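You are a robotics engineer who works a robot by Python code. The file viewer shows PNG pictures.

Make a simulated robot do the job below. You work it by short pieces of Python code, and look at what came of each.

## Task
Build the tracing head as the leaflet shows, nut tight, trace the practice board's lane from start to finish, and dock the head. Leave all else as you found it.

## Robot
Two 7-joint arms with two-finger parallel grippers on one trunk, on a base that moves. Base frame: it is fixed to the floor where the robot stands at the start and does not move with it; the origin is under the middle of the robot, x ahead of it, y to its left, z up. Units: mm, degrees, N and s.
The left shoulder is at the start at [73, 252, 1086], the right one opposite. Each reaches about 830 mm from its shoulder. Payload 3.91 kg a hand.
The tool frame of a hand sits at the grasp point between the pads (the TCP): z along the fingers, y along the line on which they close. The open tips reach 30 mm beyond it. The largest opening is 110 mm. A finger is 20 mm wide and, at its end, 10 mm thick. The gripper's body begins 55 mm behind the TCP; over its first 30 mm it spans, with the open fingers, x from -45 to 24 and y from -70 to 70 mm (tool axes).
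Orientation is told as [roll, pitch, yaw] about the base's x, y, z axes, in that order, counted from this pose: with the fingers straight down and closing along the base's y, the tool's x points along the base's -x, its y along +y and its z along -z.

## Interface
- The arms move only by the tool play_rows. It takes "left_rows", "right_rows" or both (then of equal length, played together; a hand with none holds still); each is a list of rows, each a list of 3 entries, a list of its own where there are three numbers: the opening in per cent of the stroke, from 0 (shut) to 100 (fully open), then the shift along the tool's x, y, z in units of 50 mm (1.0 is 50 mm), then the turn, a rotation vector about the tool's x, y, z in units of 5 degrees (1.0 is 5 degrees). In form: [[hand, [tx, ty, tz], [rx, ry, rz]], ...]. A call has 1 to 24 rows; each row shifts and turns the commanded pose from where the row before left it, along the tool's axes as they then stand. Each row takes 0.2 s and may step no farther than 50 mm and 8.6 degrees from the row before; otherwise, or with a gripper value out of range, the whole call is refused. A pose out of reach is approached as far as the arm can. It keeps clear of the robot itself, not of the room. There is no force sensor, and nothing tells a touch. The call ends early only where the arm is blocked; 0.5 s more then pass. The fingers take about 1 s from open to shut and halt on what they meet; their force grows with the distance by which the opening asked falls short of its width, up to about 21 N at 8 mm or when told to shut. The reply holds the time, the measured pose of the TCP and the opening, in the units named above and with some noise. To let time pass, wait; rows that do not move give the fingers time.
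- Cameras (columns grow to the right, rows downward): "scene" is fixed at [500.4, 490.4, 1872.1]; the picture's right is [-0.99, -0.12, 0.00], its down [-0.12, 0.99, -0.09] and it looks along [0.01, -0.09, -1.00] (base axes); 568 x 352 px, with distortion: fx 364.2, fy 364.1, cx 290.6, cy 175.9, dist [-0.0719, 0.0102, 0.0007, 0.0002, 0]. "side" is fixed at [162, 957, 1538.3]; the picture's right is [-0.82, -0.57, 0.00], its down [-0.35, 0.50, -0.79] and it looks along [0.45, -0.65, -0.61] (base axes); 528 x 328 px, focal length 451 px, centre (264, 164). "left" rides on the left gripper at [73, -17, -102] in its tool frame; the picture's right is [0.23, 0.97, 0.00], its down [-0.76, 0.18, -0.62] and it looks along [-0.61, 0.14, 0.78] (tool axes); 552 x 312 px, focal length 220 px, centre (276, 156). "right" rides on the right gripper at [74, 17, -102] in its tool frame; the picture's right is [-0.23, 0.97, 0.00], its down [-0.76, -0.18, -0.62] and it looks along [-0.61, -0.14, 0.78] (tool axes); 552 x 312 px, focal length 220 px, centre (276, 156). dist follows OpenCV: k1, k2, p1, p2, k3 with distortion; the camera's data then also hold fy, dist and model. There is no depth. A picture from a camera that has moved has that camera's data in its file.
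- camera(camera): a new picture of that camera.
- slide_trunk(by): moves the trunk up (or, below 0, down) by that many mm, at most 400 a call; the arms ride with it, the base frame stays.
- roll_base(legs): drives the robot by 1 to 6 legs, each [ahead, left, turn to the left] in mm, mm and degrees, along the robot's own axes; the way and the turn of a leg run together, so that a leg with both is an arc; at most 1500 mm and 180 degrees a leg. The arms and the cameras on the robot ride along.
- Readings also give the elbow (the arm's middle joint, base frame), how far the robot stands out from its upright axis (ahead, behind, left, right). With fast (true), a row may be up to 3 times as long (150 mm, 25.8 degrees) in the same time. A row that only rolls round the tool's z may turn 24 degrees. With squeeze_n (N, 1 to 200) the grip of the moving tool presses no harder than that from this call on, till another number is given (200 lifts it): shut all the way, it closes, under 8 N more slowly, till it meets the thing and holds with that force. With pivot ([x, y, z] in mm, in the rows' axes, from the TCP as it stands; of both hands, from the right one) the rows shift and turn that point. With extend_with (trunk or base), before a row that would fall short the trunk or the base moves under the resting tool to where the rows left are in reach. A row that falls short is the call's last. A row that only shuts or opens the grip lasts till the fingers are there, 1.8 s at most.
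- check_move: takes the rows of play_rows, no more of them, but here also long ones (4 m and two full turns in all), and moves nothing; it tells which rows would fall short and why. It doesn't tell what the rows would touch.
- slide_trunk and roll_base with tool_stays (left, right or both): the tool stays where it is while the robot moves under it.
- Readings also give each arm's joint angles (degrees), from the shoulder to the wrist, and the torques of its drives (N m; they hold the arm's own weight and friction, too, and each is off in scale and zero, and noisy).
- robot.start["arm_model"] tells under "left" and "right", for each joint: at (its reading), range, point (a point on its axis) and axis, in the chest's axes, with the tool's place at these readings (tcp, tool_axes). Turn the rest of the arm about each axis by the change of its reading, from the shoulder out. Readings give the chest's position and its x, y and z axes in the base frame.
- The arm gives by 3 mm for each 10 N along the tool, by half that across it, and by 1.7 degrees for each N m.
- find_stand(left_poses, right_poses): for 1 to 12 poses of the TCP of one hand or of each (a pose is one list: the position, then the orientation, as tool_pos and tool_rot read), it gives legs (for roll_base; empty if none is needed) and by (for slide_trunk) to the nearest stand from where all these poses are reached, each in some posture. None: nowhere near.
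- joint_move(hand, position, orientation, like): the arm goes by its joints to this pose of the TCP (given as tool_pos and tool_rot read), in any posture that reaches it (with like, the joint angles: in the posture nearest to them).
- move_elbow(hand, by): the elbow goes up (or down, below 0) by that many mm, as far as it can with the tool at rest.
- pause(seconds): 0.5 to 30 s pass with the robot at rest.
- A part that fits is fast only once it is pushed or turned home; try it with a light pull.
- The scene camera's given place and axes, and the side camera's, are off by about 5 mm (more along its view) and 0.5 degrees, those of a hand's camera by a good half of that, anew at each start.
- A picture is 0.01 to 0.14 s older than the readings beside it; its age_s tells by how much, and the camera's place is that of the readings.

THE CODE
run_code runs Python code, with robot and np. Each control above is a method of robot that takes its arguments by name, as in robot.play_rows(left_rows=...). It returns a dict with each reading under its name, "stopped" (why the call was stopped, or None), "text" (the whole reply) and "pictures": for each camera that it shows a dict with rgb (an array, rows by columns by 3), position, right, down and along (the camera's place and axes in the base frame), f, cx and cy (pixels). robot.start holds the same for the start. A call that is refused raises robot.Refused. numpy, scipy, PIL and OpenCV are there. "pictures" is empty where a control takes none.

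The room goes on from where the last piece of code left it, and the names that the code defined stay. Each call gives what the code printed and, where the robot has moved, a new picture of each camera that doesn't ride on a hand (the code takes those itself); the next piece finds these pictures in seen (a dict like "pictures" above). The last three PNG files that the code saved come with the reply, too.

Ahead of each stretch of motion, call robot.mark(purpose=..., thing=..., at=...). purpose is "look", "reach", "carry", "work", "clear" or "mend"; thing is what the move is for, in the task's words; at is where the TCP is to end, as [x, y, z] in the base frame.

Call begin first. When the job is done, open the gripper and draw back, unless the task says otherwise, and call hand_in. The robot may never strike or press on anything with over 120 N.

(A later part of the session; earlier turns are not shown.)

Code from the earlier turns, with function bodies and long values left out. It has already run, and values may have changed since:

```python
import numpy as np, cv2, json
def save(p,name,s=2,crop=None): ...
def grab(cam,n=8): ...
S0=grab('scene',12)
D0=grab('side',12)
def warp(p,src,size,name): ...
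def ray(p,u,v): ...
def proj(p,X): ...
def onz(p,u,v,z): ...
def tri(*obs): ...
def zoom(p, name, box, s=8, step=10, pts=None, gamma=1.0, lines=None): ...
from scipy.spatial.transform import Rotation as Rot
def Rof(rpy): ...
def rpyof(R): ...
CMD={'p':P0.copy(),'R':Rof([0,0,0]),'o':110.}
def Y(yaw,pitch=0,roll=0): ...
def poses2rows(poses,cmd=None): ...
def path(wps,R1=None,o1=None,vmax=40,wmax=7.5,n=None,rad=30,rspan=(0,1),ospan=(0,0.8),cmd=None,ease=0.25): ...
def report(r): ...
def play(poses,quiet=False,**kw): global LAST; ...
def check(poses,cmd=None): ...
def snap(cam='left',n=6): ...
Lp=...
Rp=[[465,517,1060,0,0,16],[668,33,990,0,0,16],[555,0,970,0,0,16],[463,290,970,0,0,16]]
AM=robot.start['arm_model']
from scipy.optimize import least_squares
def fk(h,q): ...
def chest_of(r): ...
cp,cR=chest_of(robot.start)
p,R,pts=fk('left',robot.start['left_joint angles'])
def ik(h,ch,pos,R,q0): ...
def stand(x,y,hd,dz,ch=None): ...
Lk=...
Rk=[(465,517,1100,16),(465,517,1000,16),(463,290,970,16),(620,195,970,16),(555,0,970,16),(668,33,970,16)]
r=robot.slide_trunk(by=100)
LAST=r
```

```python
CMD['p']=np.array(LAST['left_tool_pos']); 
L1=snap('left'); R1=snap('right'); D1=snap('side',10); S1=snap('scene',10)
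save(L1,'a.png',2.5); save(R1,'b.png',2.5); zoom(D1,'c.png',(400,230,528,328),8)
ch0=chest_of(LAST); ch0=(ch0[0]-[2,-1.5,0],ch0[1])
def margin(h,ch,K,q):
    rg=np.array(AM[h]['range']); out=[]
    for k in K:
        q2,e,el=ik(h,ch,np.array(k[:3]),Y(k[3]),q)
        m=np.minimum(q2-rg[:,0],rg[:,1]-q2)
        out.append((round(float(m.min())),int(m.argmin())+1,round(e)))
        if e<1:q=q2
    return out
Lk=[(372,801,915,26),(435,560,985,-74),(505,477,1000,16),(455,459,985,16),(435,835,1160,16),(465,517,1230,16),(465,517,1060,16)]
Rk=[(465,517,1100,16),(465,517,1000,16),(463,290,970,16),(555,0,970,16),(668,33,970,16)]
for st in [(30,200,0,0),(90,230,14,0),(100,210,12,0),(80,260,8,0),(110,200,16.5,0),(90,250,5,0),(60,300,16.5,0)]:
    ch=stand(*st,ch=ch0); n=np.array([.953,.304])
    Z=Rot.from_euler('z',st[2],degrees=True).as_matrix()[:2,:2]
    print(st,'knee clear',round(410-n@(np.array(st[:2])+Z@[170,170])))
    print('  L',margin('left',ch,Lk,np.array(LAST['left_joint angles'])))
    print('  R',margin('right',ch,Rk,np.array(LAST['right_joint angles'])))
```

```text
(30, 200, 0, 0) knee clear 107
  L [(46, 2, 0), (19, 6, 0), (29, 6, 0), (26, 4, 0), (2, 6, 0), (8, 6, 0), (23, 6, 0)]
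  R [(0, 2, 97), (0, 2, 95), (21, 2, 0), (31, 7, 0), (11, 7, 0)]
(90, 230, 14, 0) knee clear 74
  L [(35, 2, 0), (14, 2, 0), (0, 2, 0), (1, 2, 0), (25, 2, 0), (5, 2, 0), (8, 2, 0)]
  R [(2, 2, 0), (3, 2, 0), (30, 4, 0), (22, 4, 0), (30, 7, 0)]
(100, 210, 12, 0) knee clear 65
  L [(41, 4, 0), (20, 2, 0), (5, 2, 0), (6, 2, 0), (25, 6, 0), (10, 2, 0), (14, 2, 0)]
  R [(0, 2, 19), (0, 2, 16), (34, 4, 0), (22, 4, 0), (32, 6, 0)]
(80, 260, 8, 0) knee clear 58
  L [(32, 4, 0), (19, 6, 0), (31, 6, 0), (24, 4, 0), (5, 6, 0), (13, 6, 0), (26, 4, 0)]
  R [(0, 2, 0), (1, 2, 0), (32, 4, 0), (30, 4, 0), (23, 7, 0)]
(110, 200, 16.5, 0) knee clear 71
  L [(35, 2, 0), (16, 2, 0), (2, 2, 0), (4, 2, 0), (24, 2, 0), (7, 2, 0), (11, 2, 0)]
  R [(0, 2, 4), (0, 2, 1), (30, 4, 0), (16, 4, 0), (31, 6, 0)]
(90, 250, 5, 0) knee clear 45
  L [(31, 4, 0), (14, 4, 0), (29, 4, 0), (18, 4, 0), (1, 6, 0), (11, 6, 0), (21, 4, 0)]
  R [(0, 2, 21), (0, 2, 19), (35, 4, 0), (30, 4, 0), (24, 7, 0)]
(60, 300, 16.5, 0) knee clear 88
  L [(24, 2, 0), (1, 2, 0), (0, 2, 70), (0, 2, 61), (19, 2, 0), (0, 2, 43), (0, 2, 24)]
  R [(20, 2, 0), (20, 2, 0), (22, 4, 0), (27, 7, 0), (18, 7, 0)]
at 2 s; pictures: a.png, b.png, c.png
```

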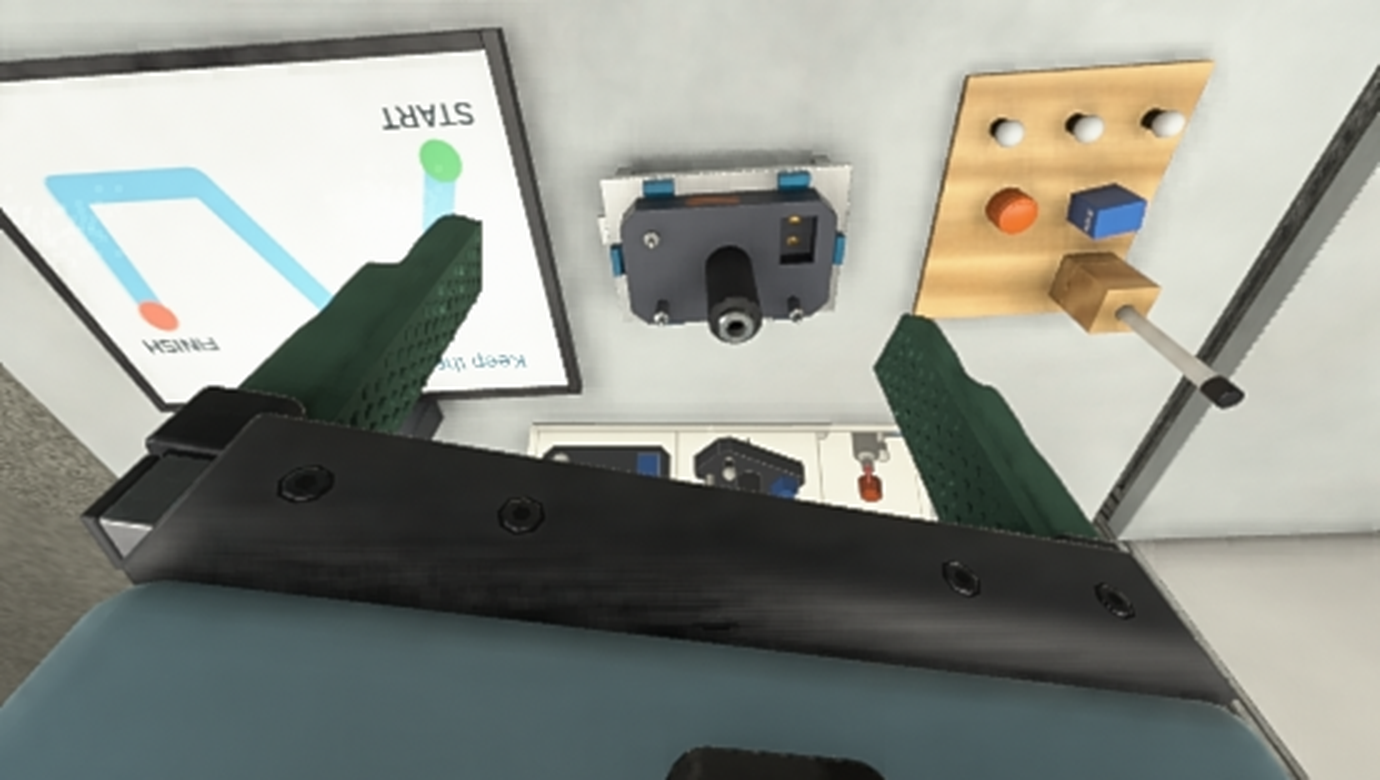

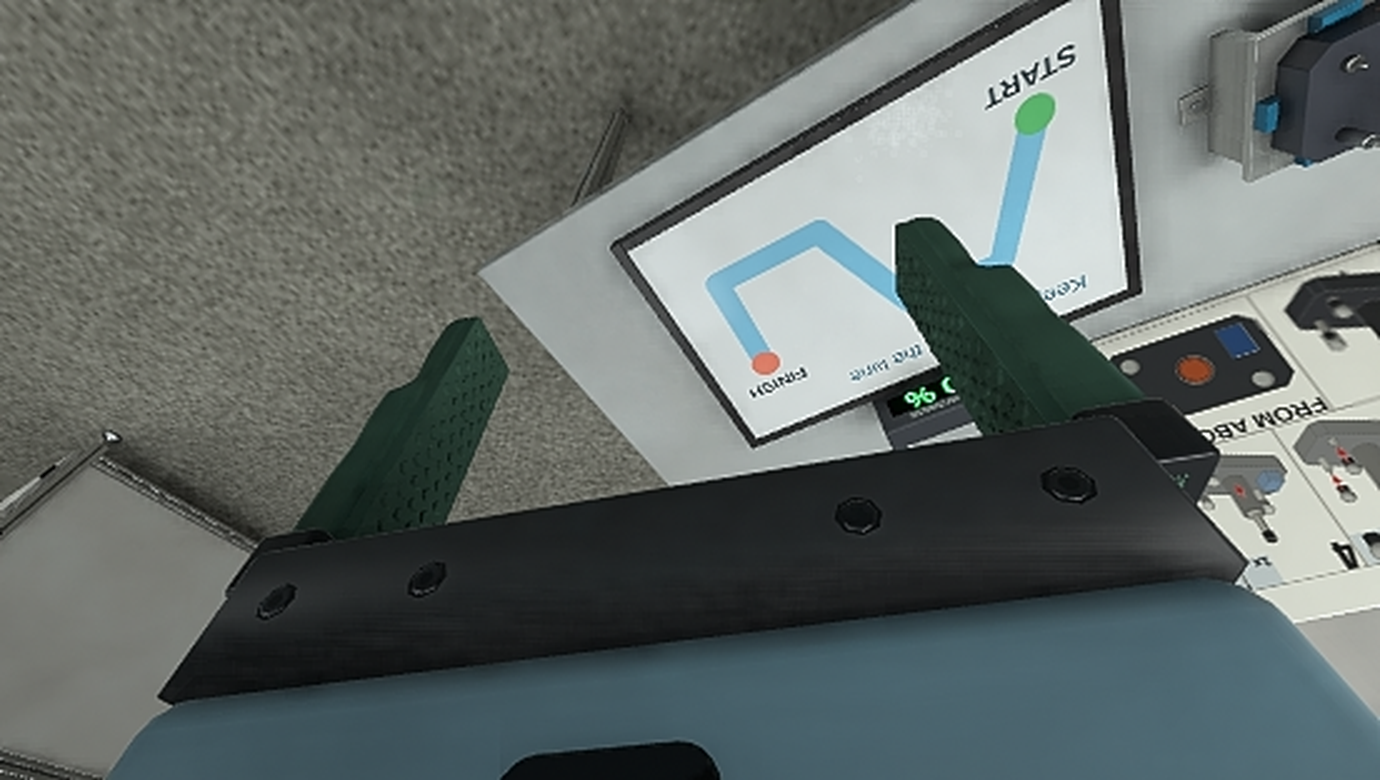

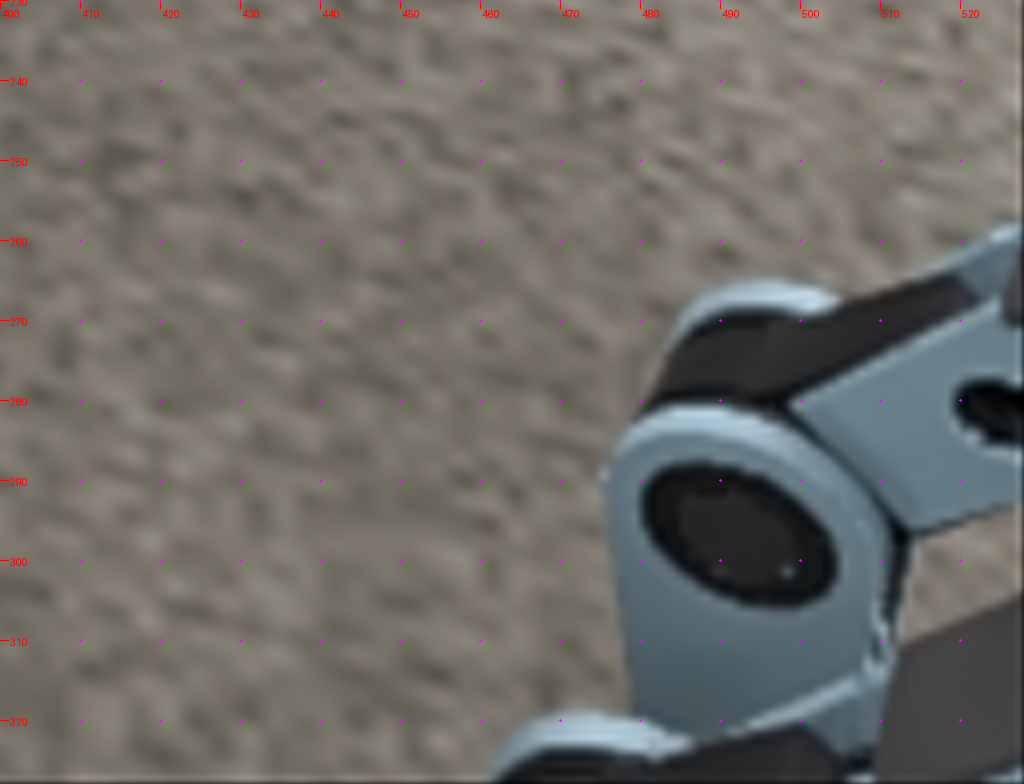

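```python
robot.mark(purpose='reach',thing='battery',at=[380,724,1211])
r=robot.roll_base(legs=[[65,220,6]]); LAST=r; print(r['text'])
CMD['p']=np.array(LAST['left_tool_pos']); CMD['R']=Y(LAST['robot x, y, heading'][2])
L2=snap('left'); R2=snap('right'); D2=snap('side',10); S2=snap('scene',10)
save(L2,'a.png',2.5); save(R2,'b.png',2.5)
```

```text
time: 4.8
left_tool_pos: [366.5, 731.7, 1211.7]
left_tool_rot: [0.1, -0.2, 6.5]
left_opening: 110.0
left_joint angles: [21.6, 117.8, 14.4, 104.7, 120.8, -96.1, 19.9]
left_joint torques: [8.34, 12.61, 8.04, -2.2, 0.0, 0.0, -0.09]
left_elbow: [64.0, 776.3, 1355.3]
right_tool_pos: [412.3, 284.4, 1278.0]
right_tool_rot: [0.0, -0.1, 6.5]
right_opening: 110.1
right_joint angles: [132.2, 5.9, -65.3, 89.3, -66.8, 115.3, -86.6]
right_joint torques: [15.64, 0.86, 7.07, -2.53, -0.19, -0.05, -0.11]
right_elbow: [433.6, 9.8, 1327.9]
trunk travel left (down, up): [-449.0, 65.0]
robot x, y, heading: [51.2, 225.8, 6.5]
stands out: [436.0, 280.0, 620.0, 326.0]
chest position: [80.6, 231.5, 1198.5]
chest axes: [[0.9291, 0.1049, -0.3546], [-0.1123, 0.9937, -0.0003], [0.3523, 0.0401, 0.935]]
at 5 s; pictures: scene, side, a.png, b.png
```

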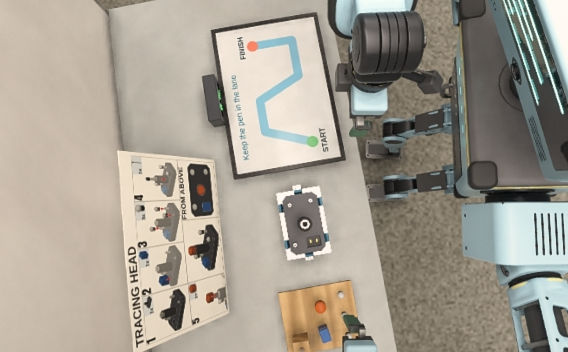

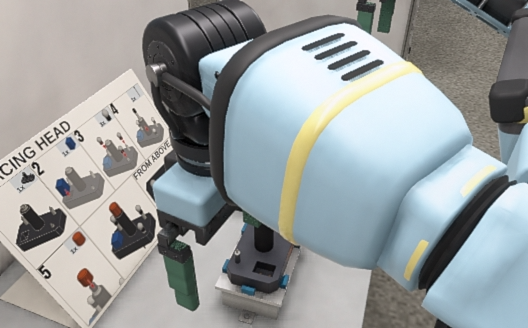

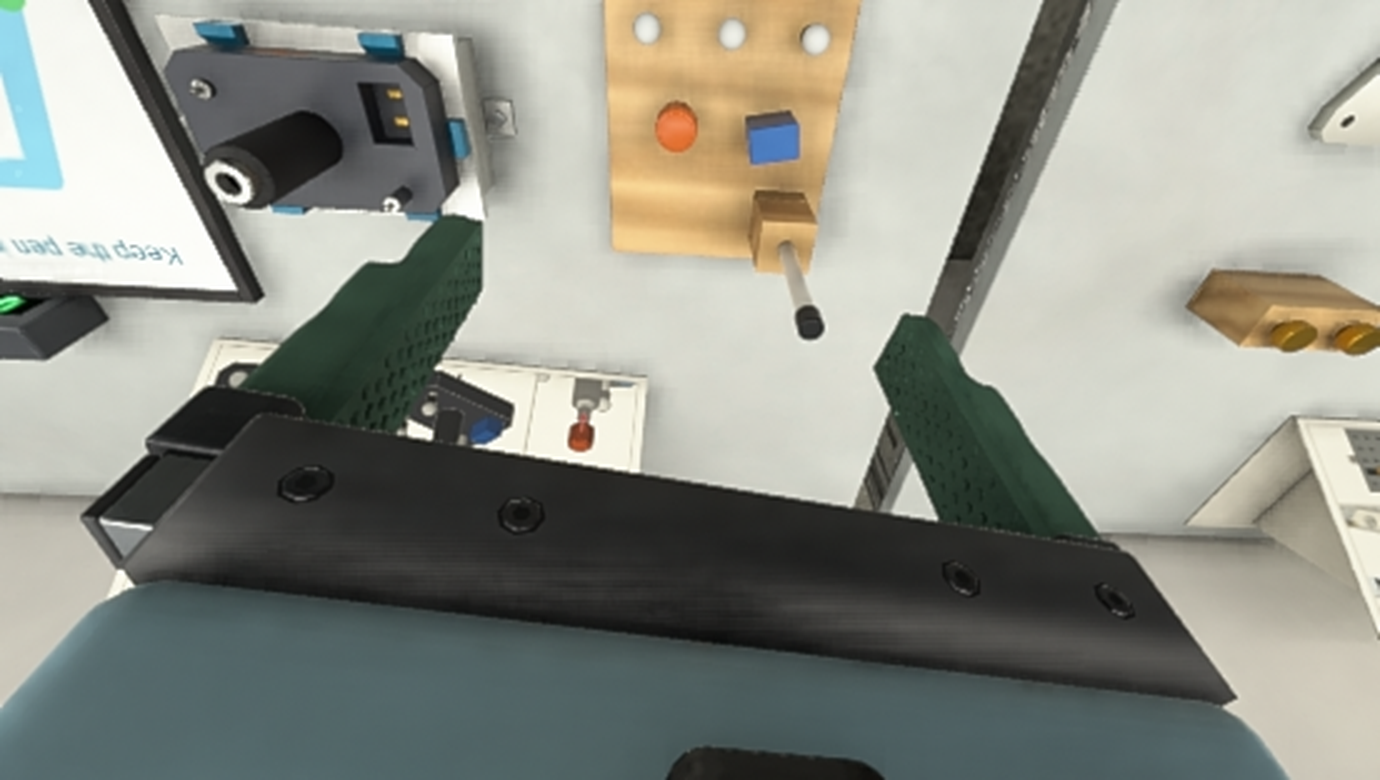

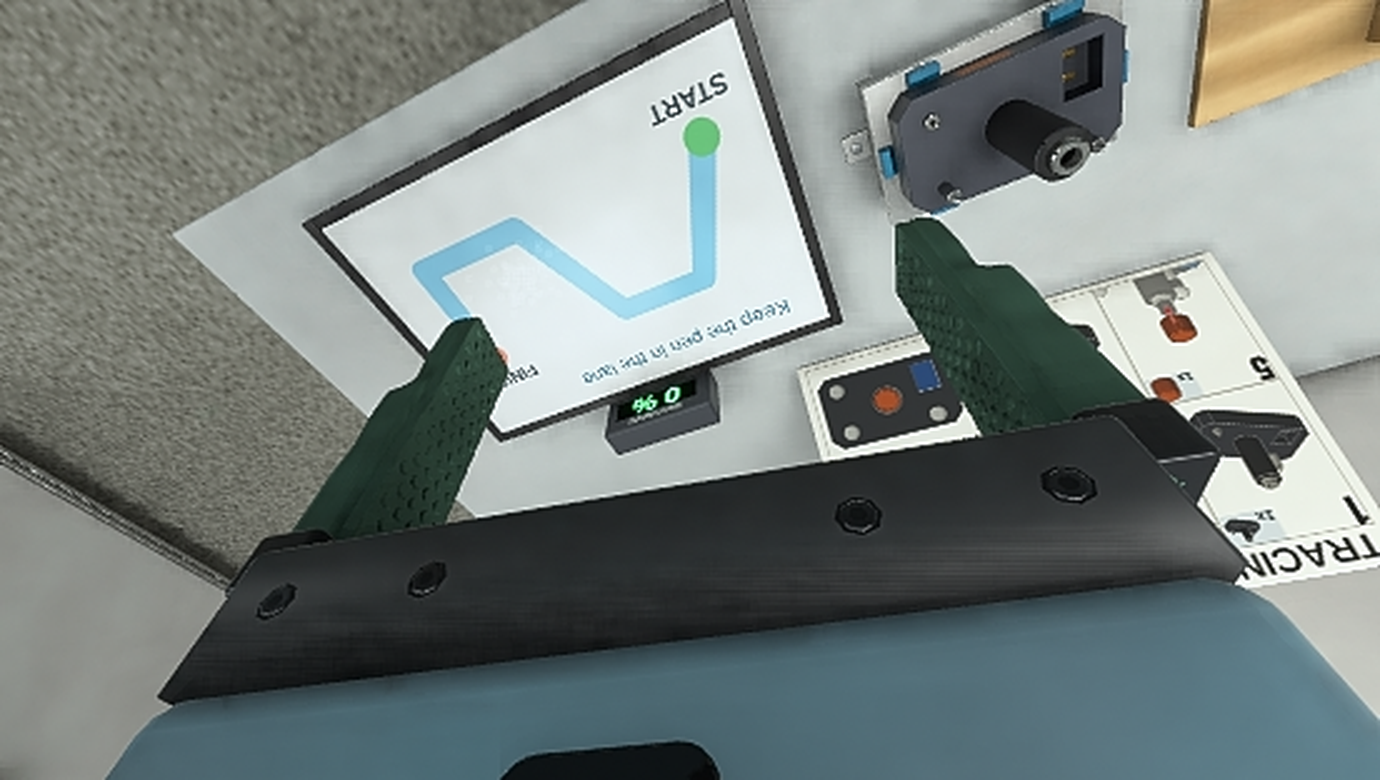

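```python
ps=path([(372,801,1040),(372,801,980)],Y(26),56,vmax=35,rspan=(0,0.8))
check(ps)
robot.mark(purpose='reach',thing='battery',at=[373,801,912])
r=play(ps)
L3=snap('left'); D3=snap('side'); S3=snap('scene'); R3=snap('right')
save(L3,'a.png',2.8)
```

```text
every row is in reach
t 7.2 stop None pos [372.1 803.8 979.4] rot [0.0, -0.1, 26.0] open 55.5
  meas-cmd [ 0.1  2.8 -0.6] [ 0.04 -0.09 -0.  ] q [10.3, 98.5, -1.0, 104.6, 95.3, -77.1, 34.2] tq [9.47, 15.27, 8.64, 0.67, 0.0, -0.05, -0.08]
at 7 s; pictures: scene, side, a.png
```

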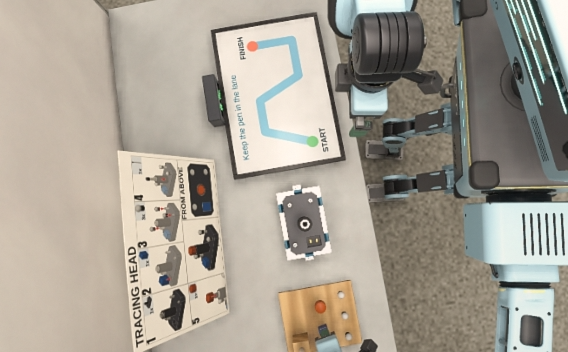

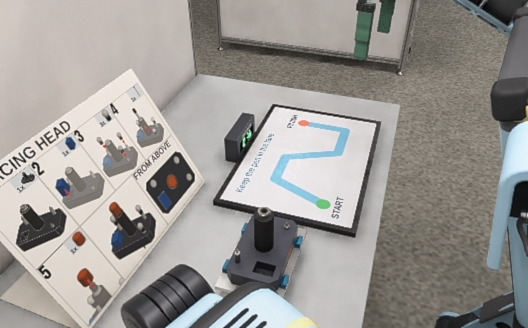

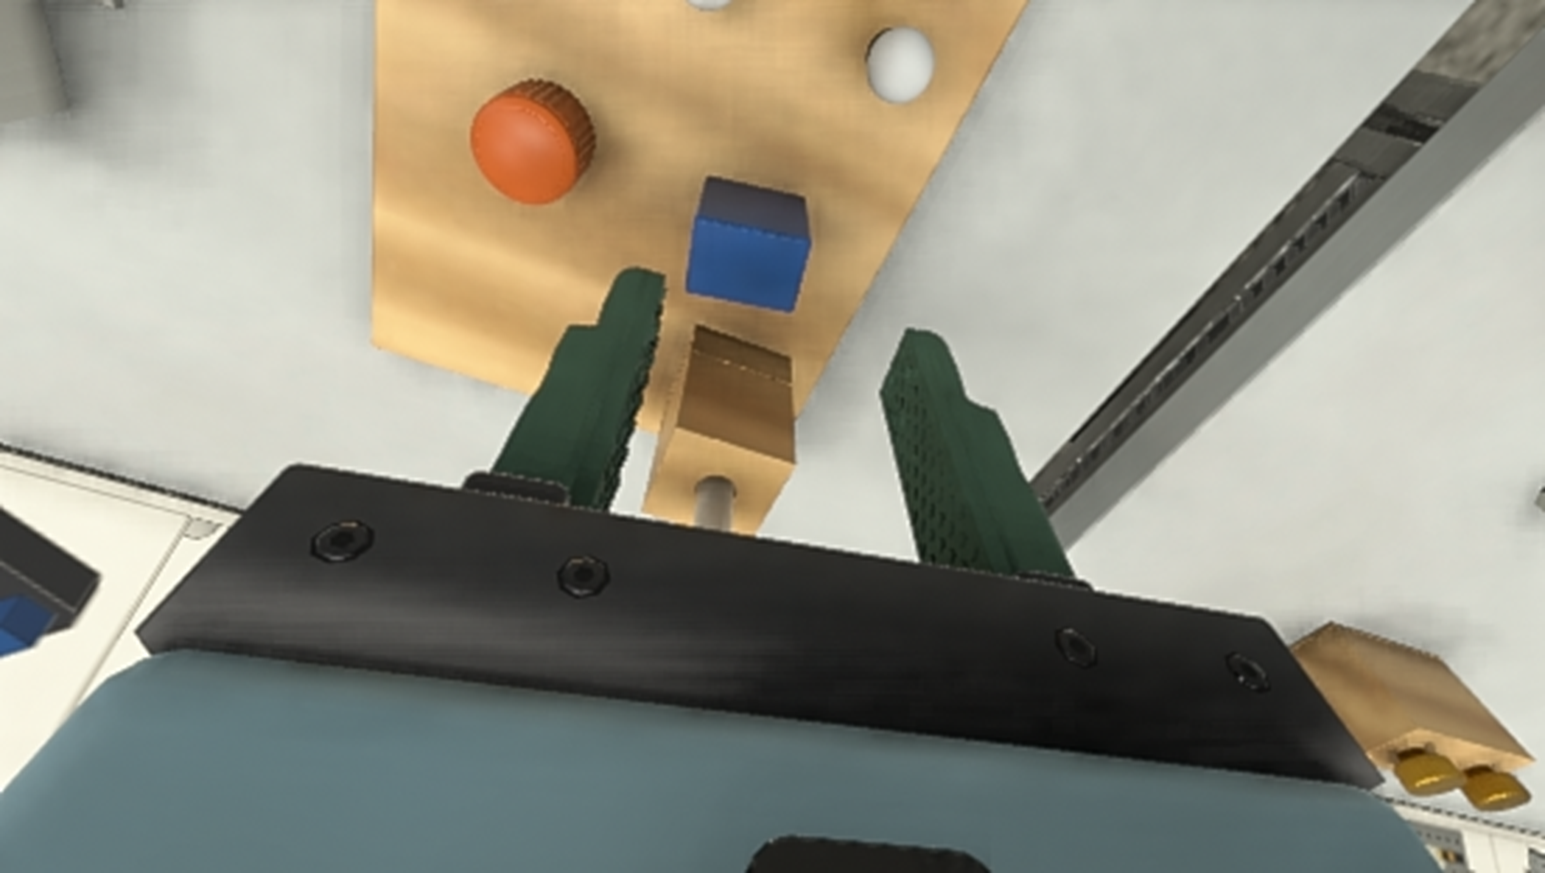

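```python
zoom(L3,'a.png',(155,0,345,200),8,gamma=0.8)
zoom(L2,'b.png',(55,0,215,100),9.5,gamma=0.7)
zoom(L2,'c.png',(235,0,355,140),10,gamma=0.9)
```

```text
at 7 s; pictures: a.png, b.png, c.png
```

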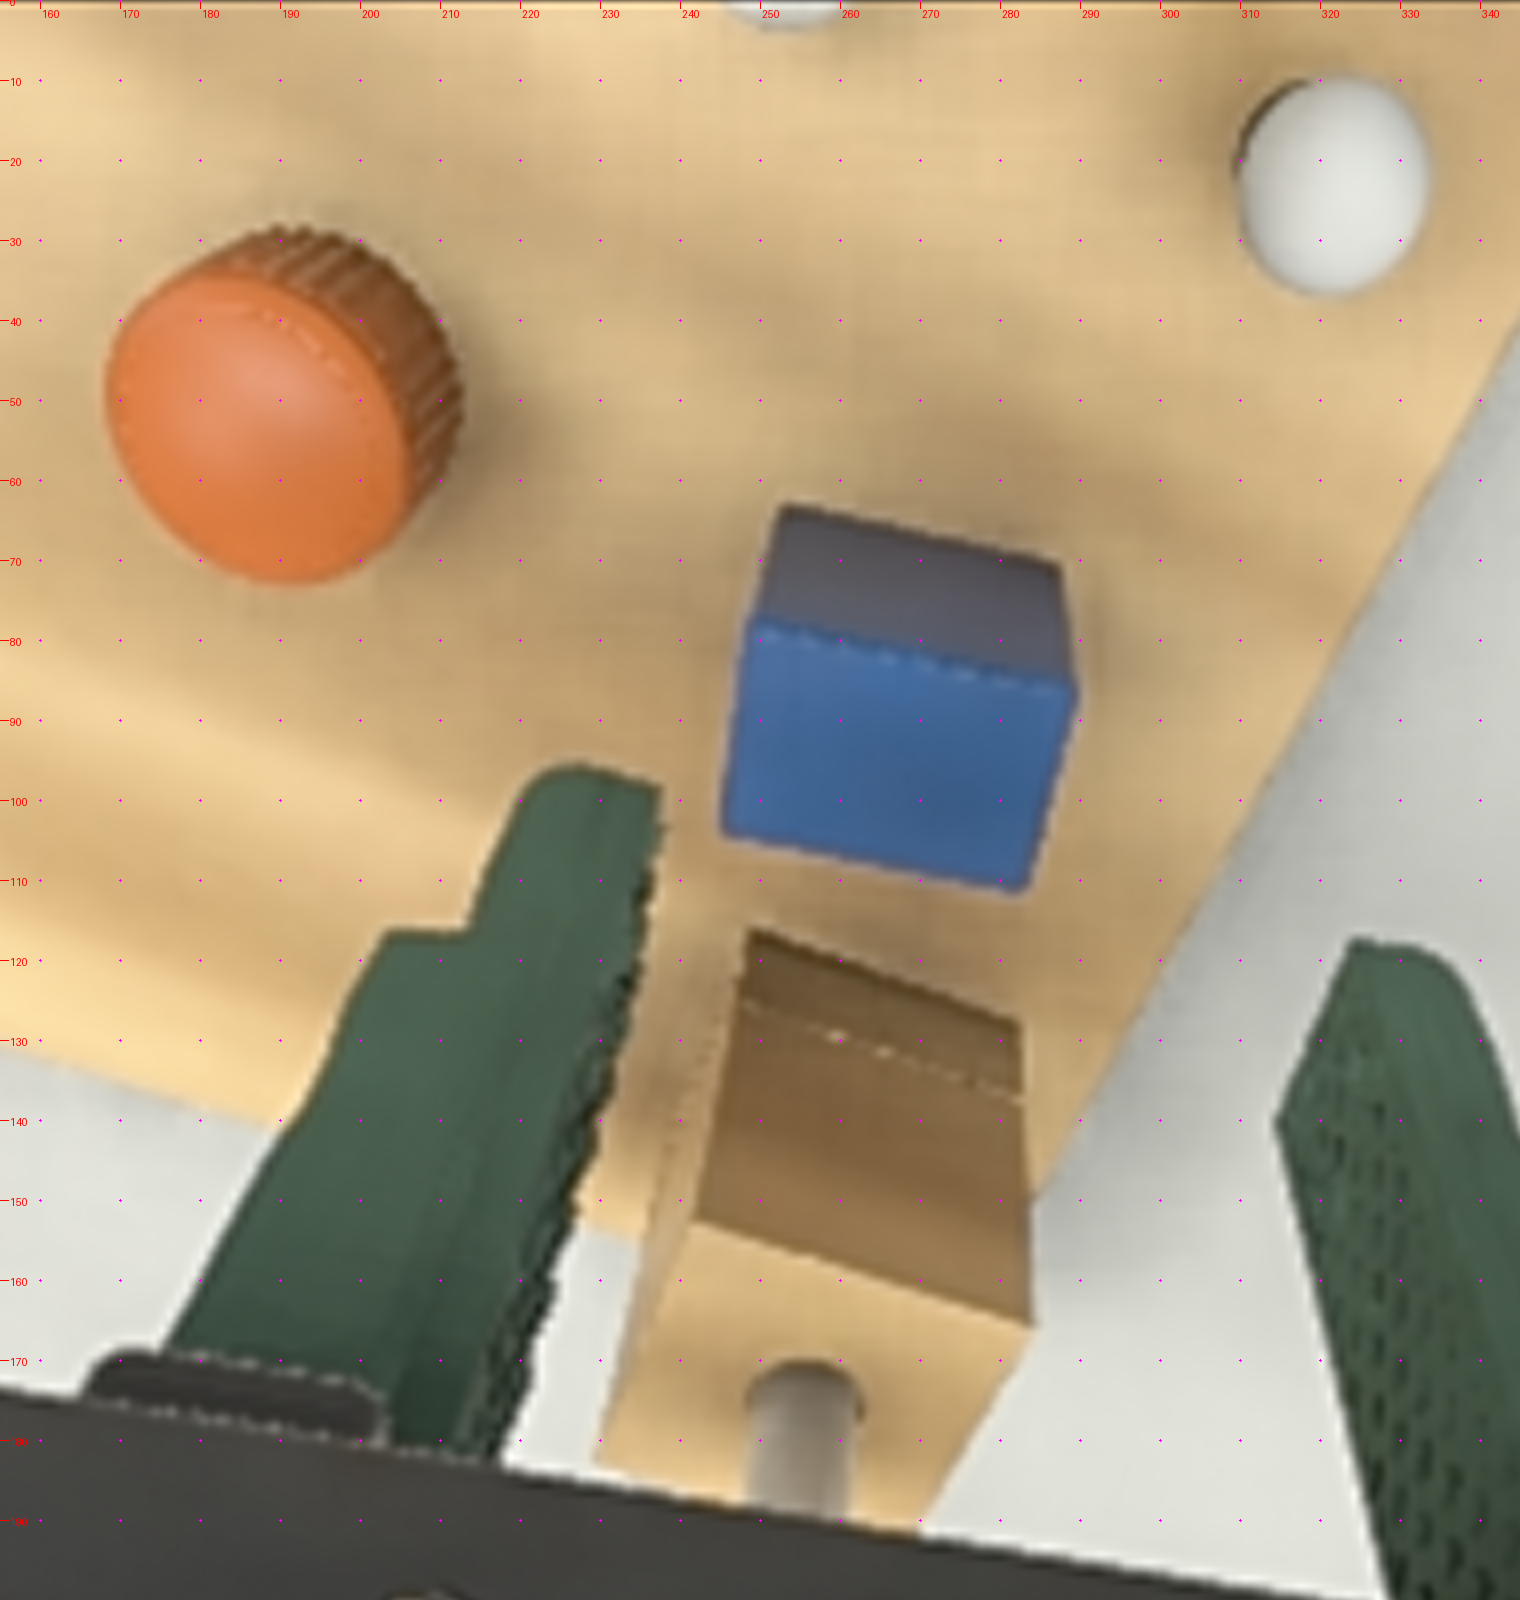

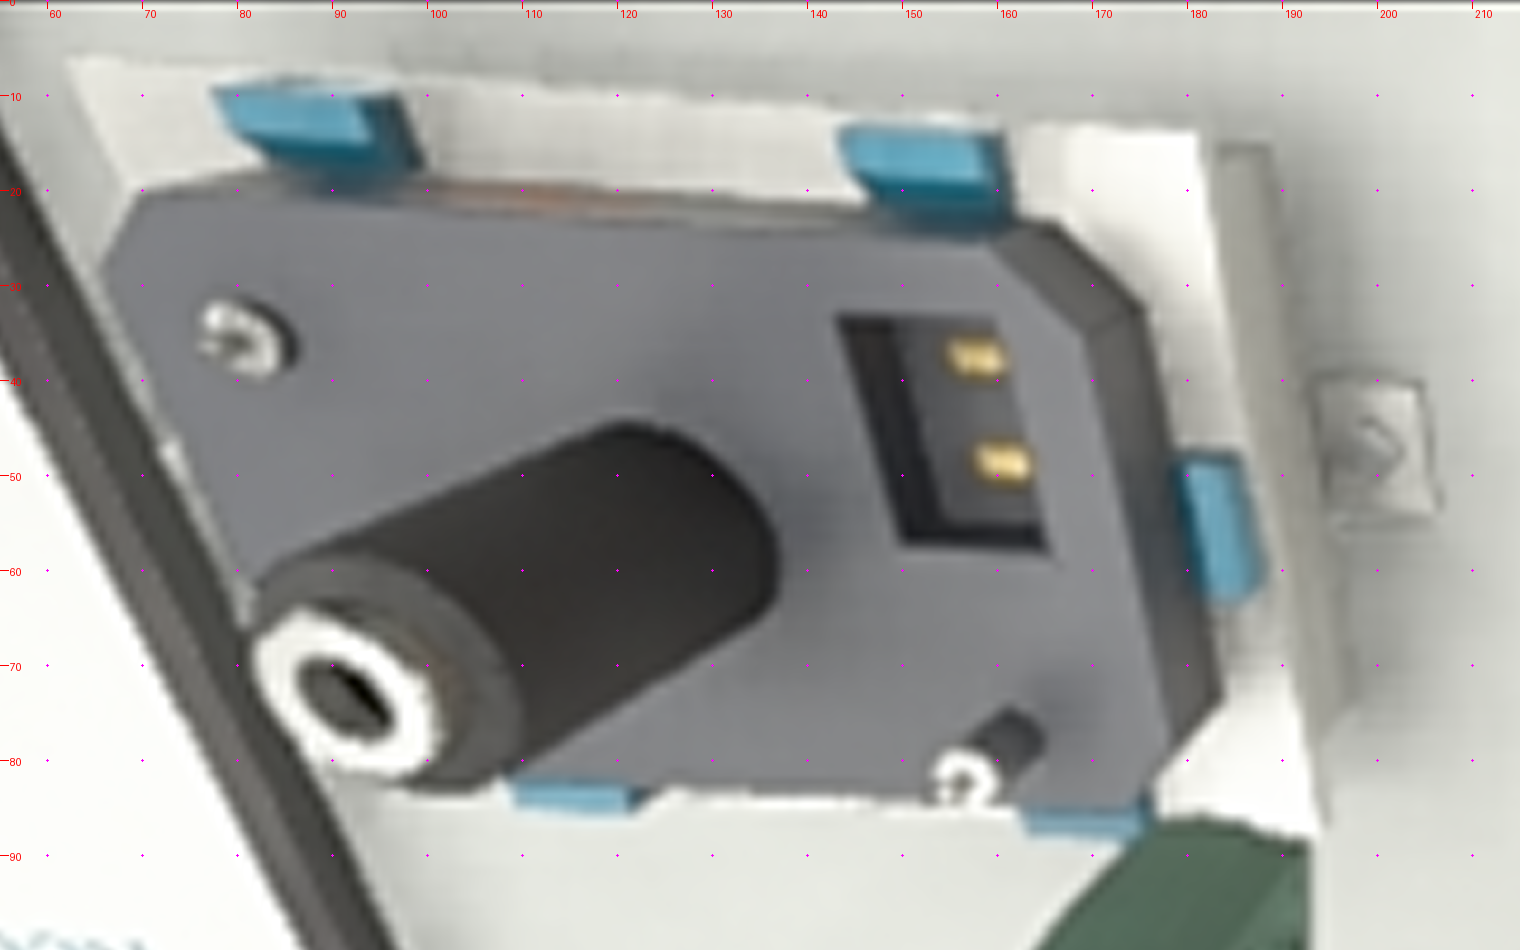

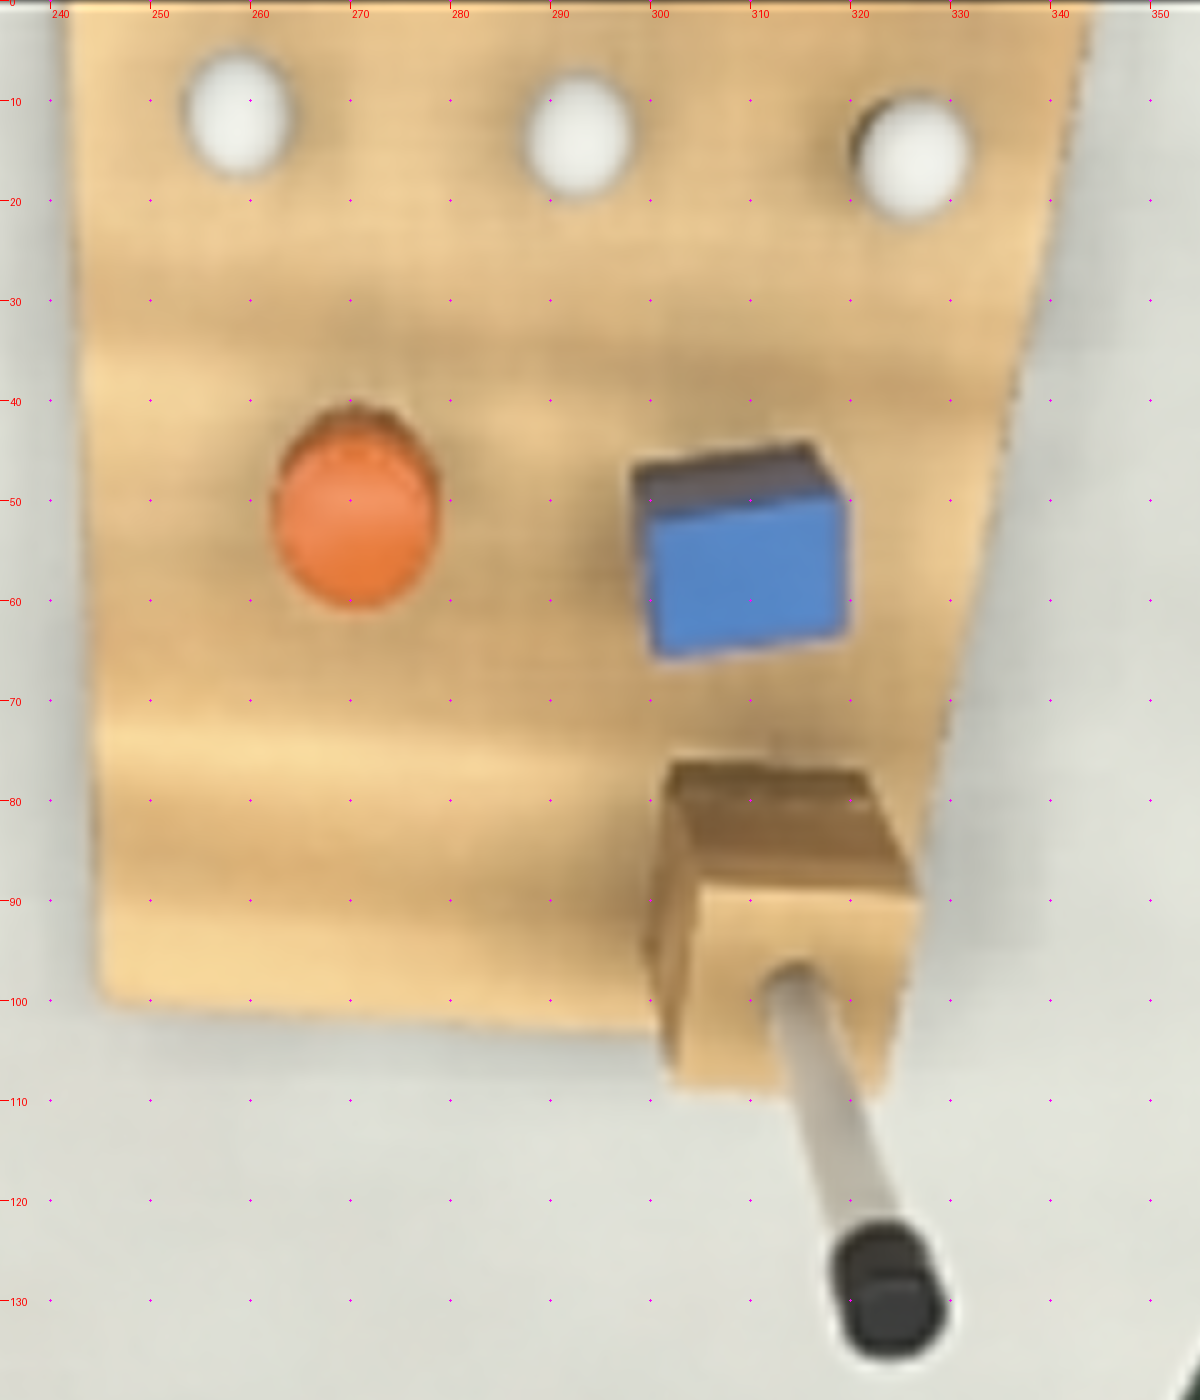

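```python
zoom(L1,'a.png',(232,55,348,145),12,gamma=0.7)
zoom(L1,'b.png',(360,18,505,170),9,gamma=0.9)
zoom(R2,'c.png',(330,0,460,95),11,gamma=0.7)
```

```text
at 7 s; pictures: a.png, b.png, c.png
```

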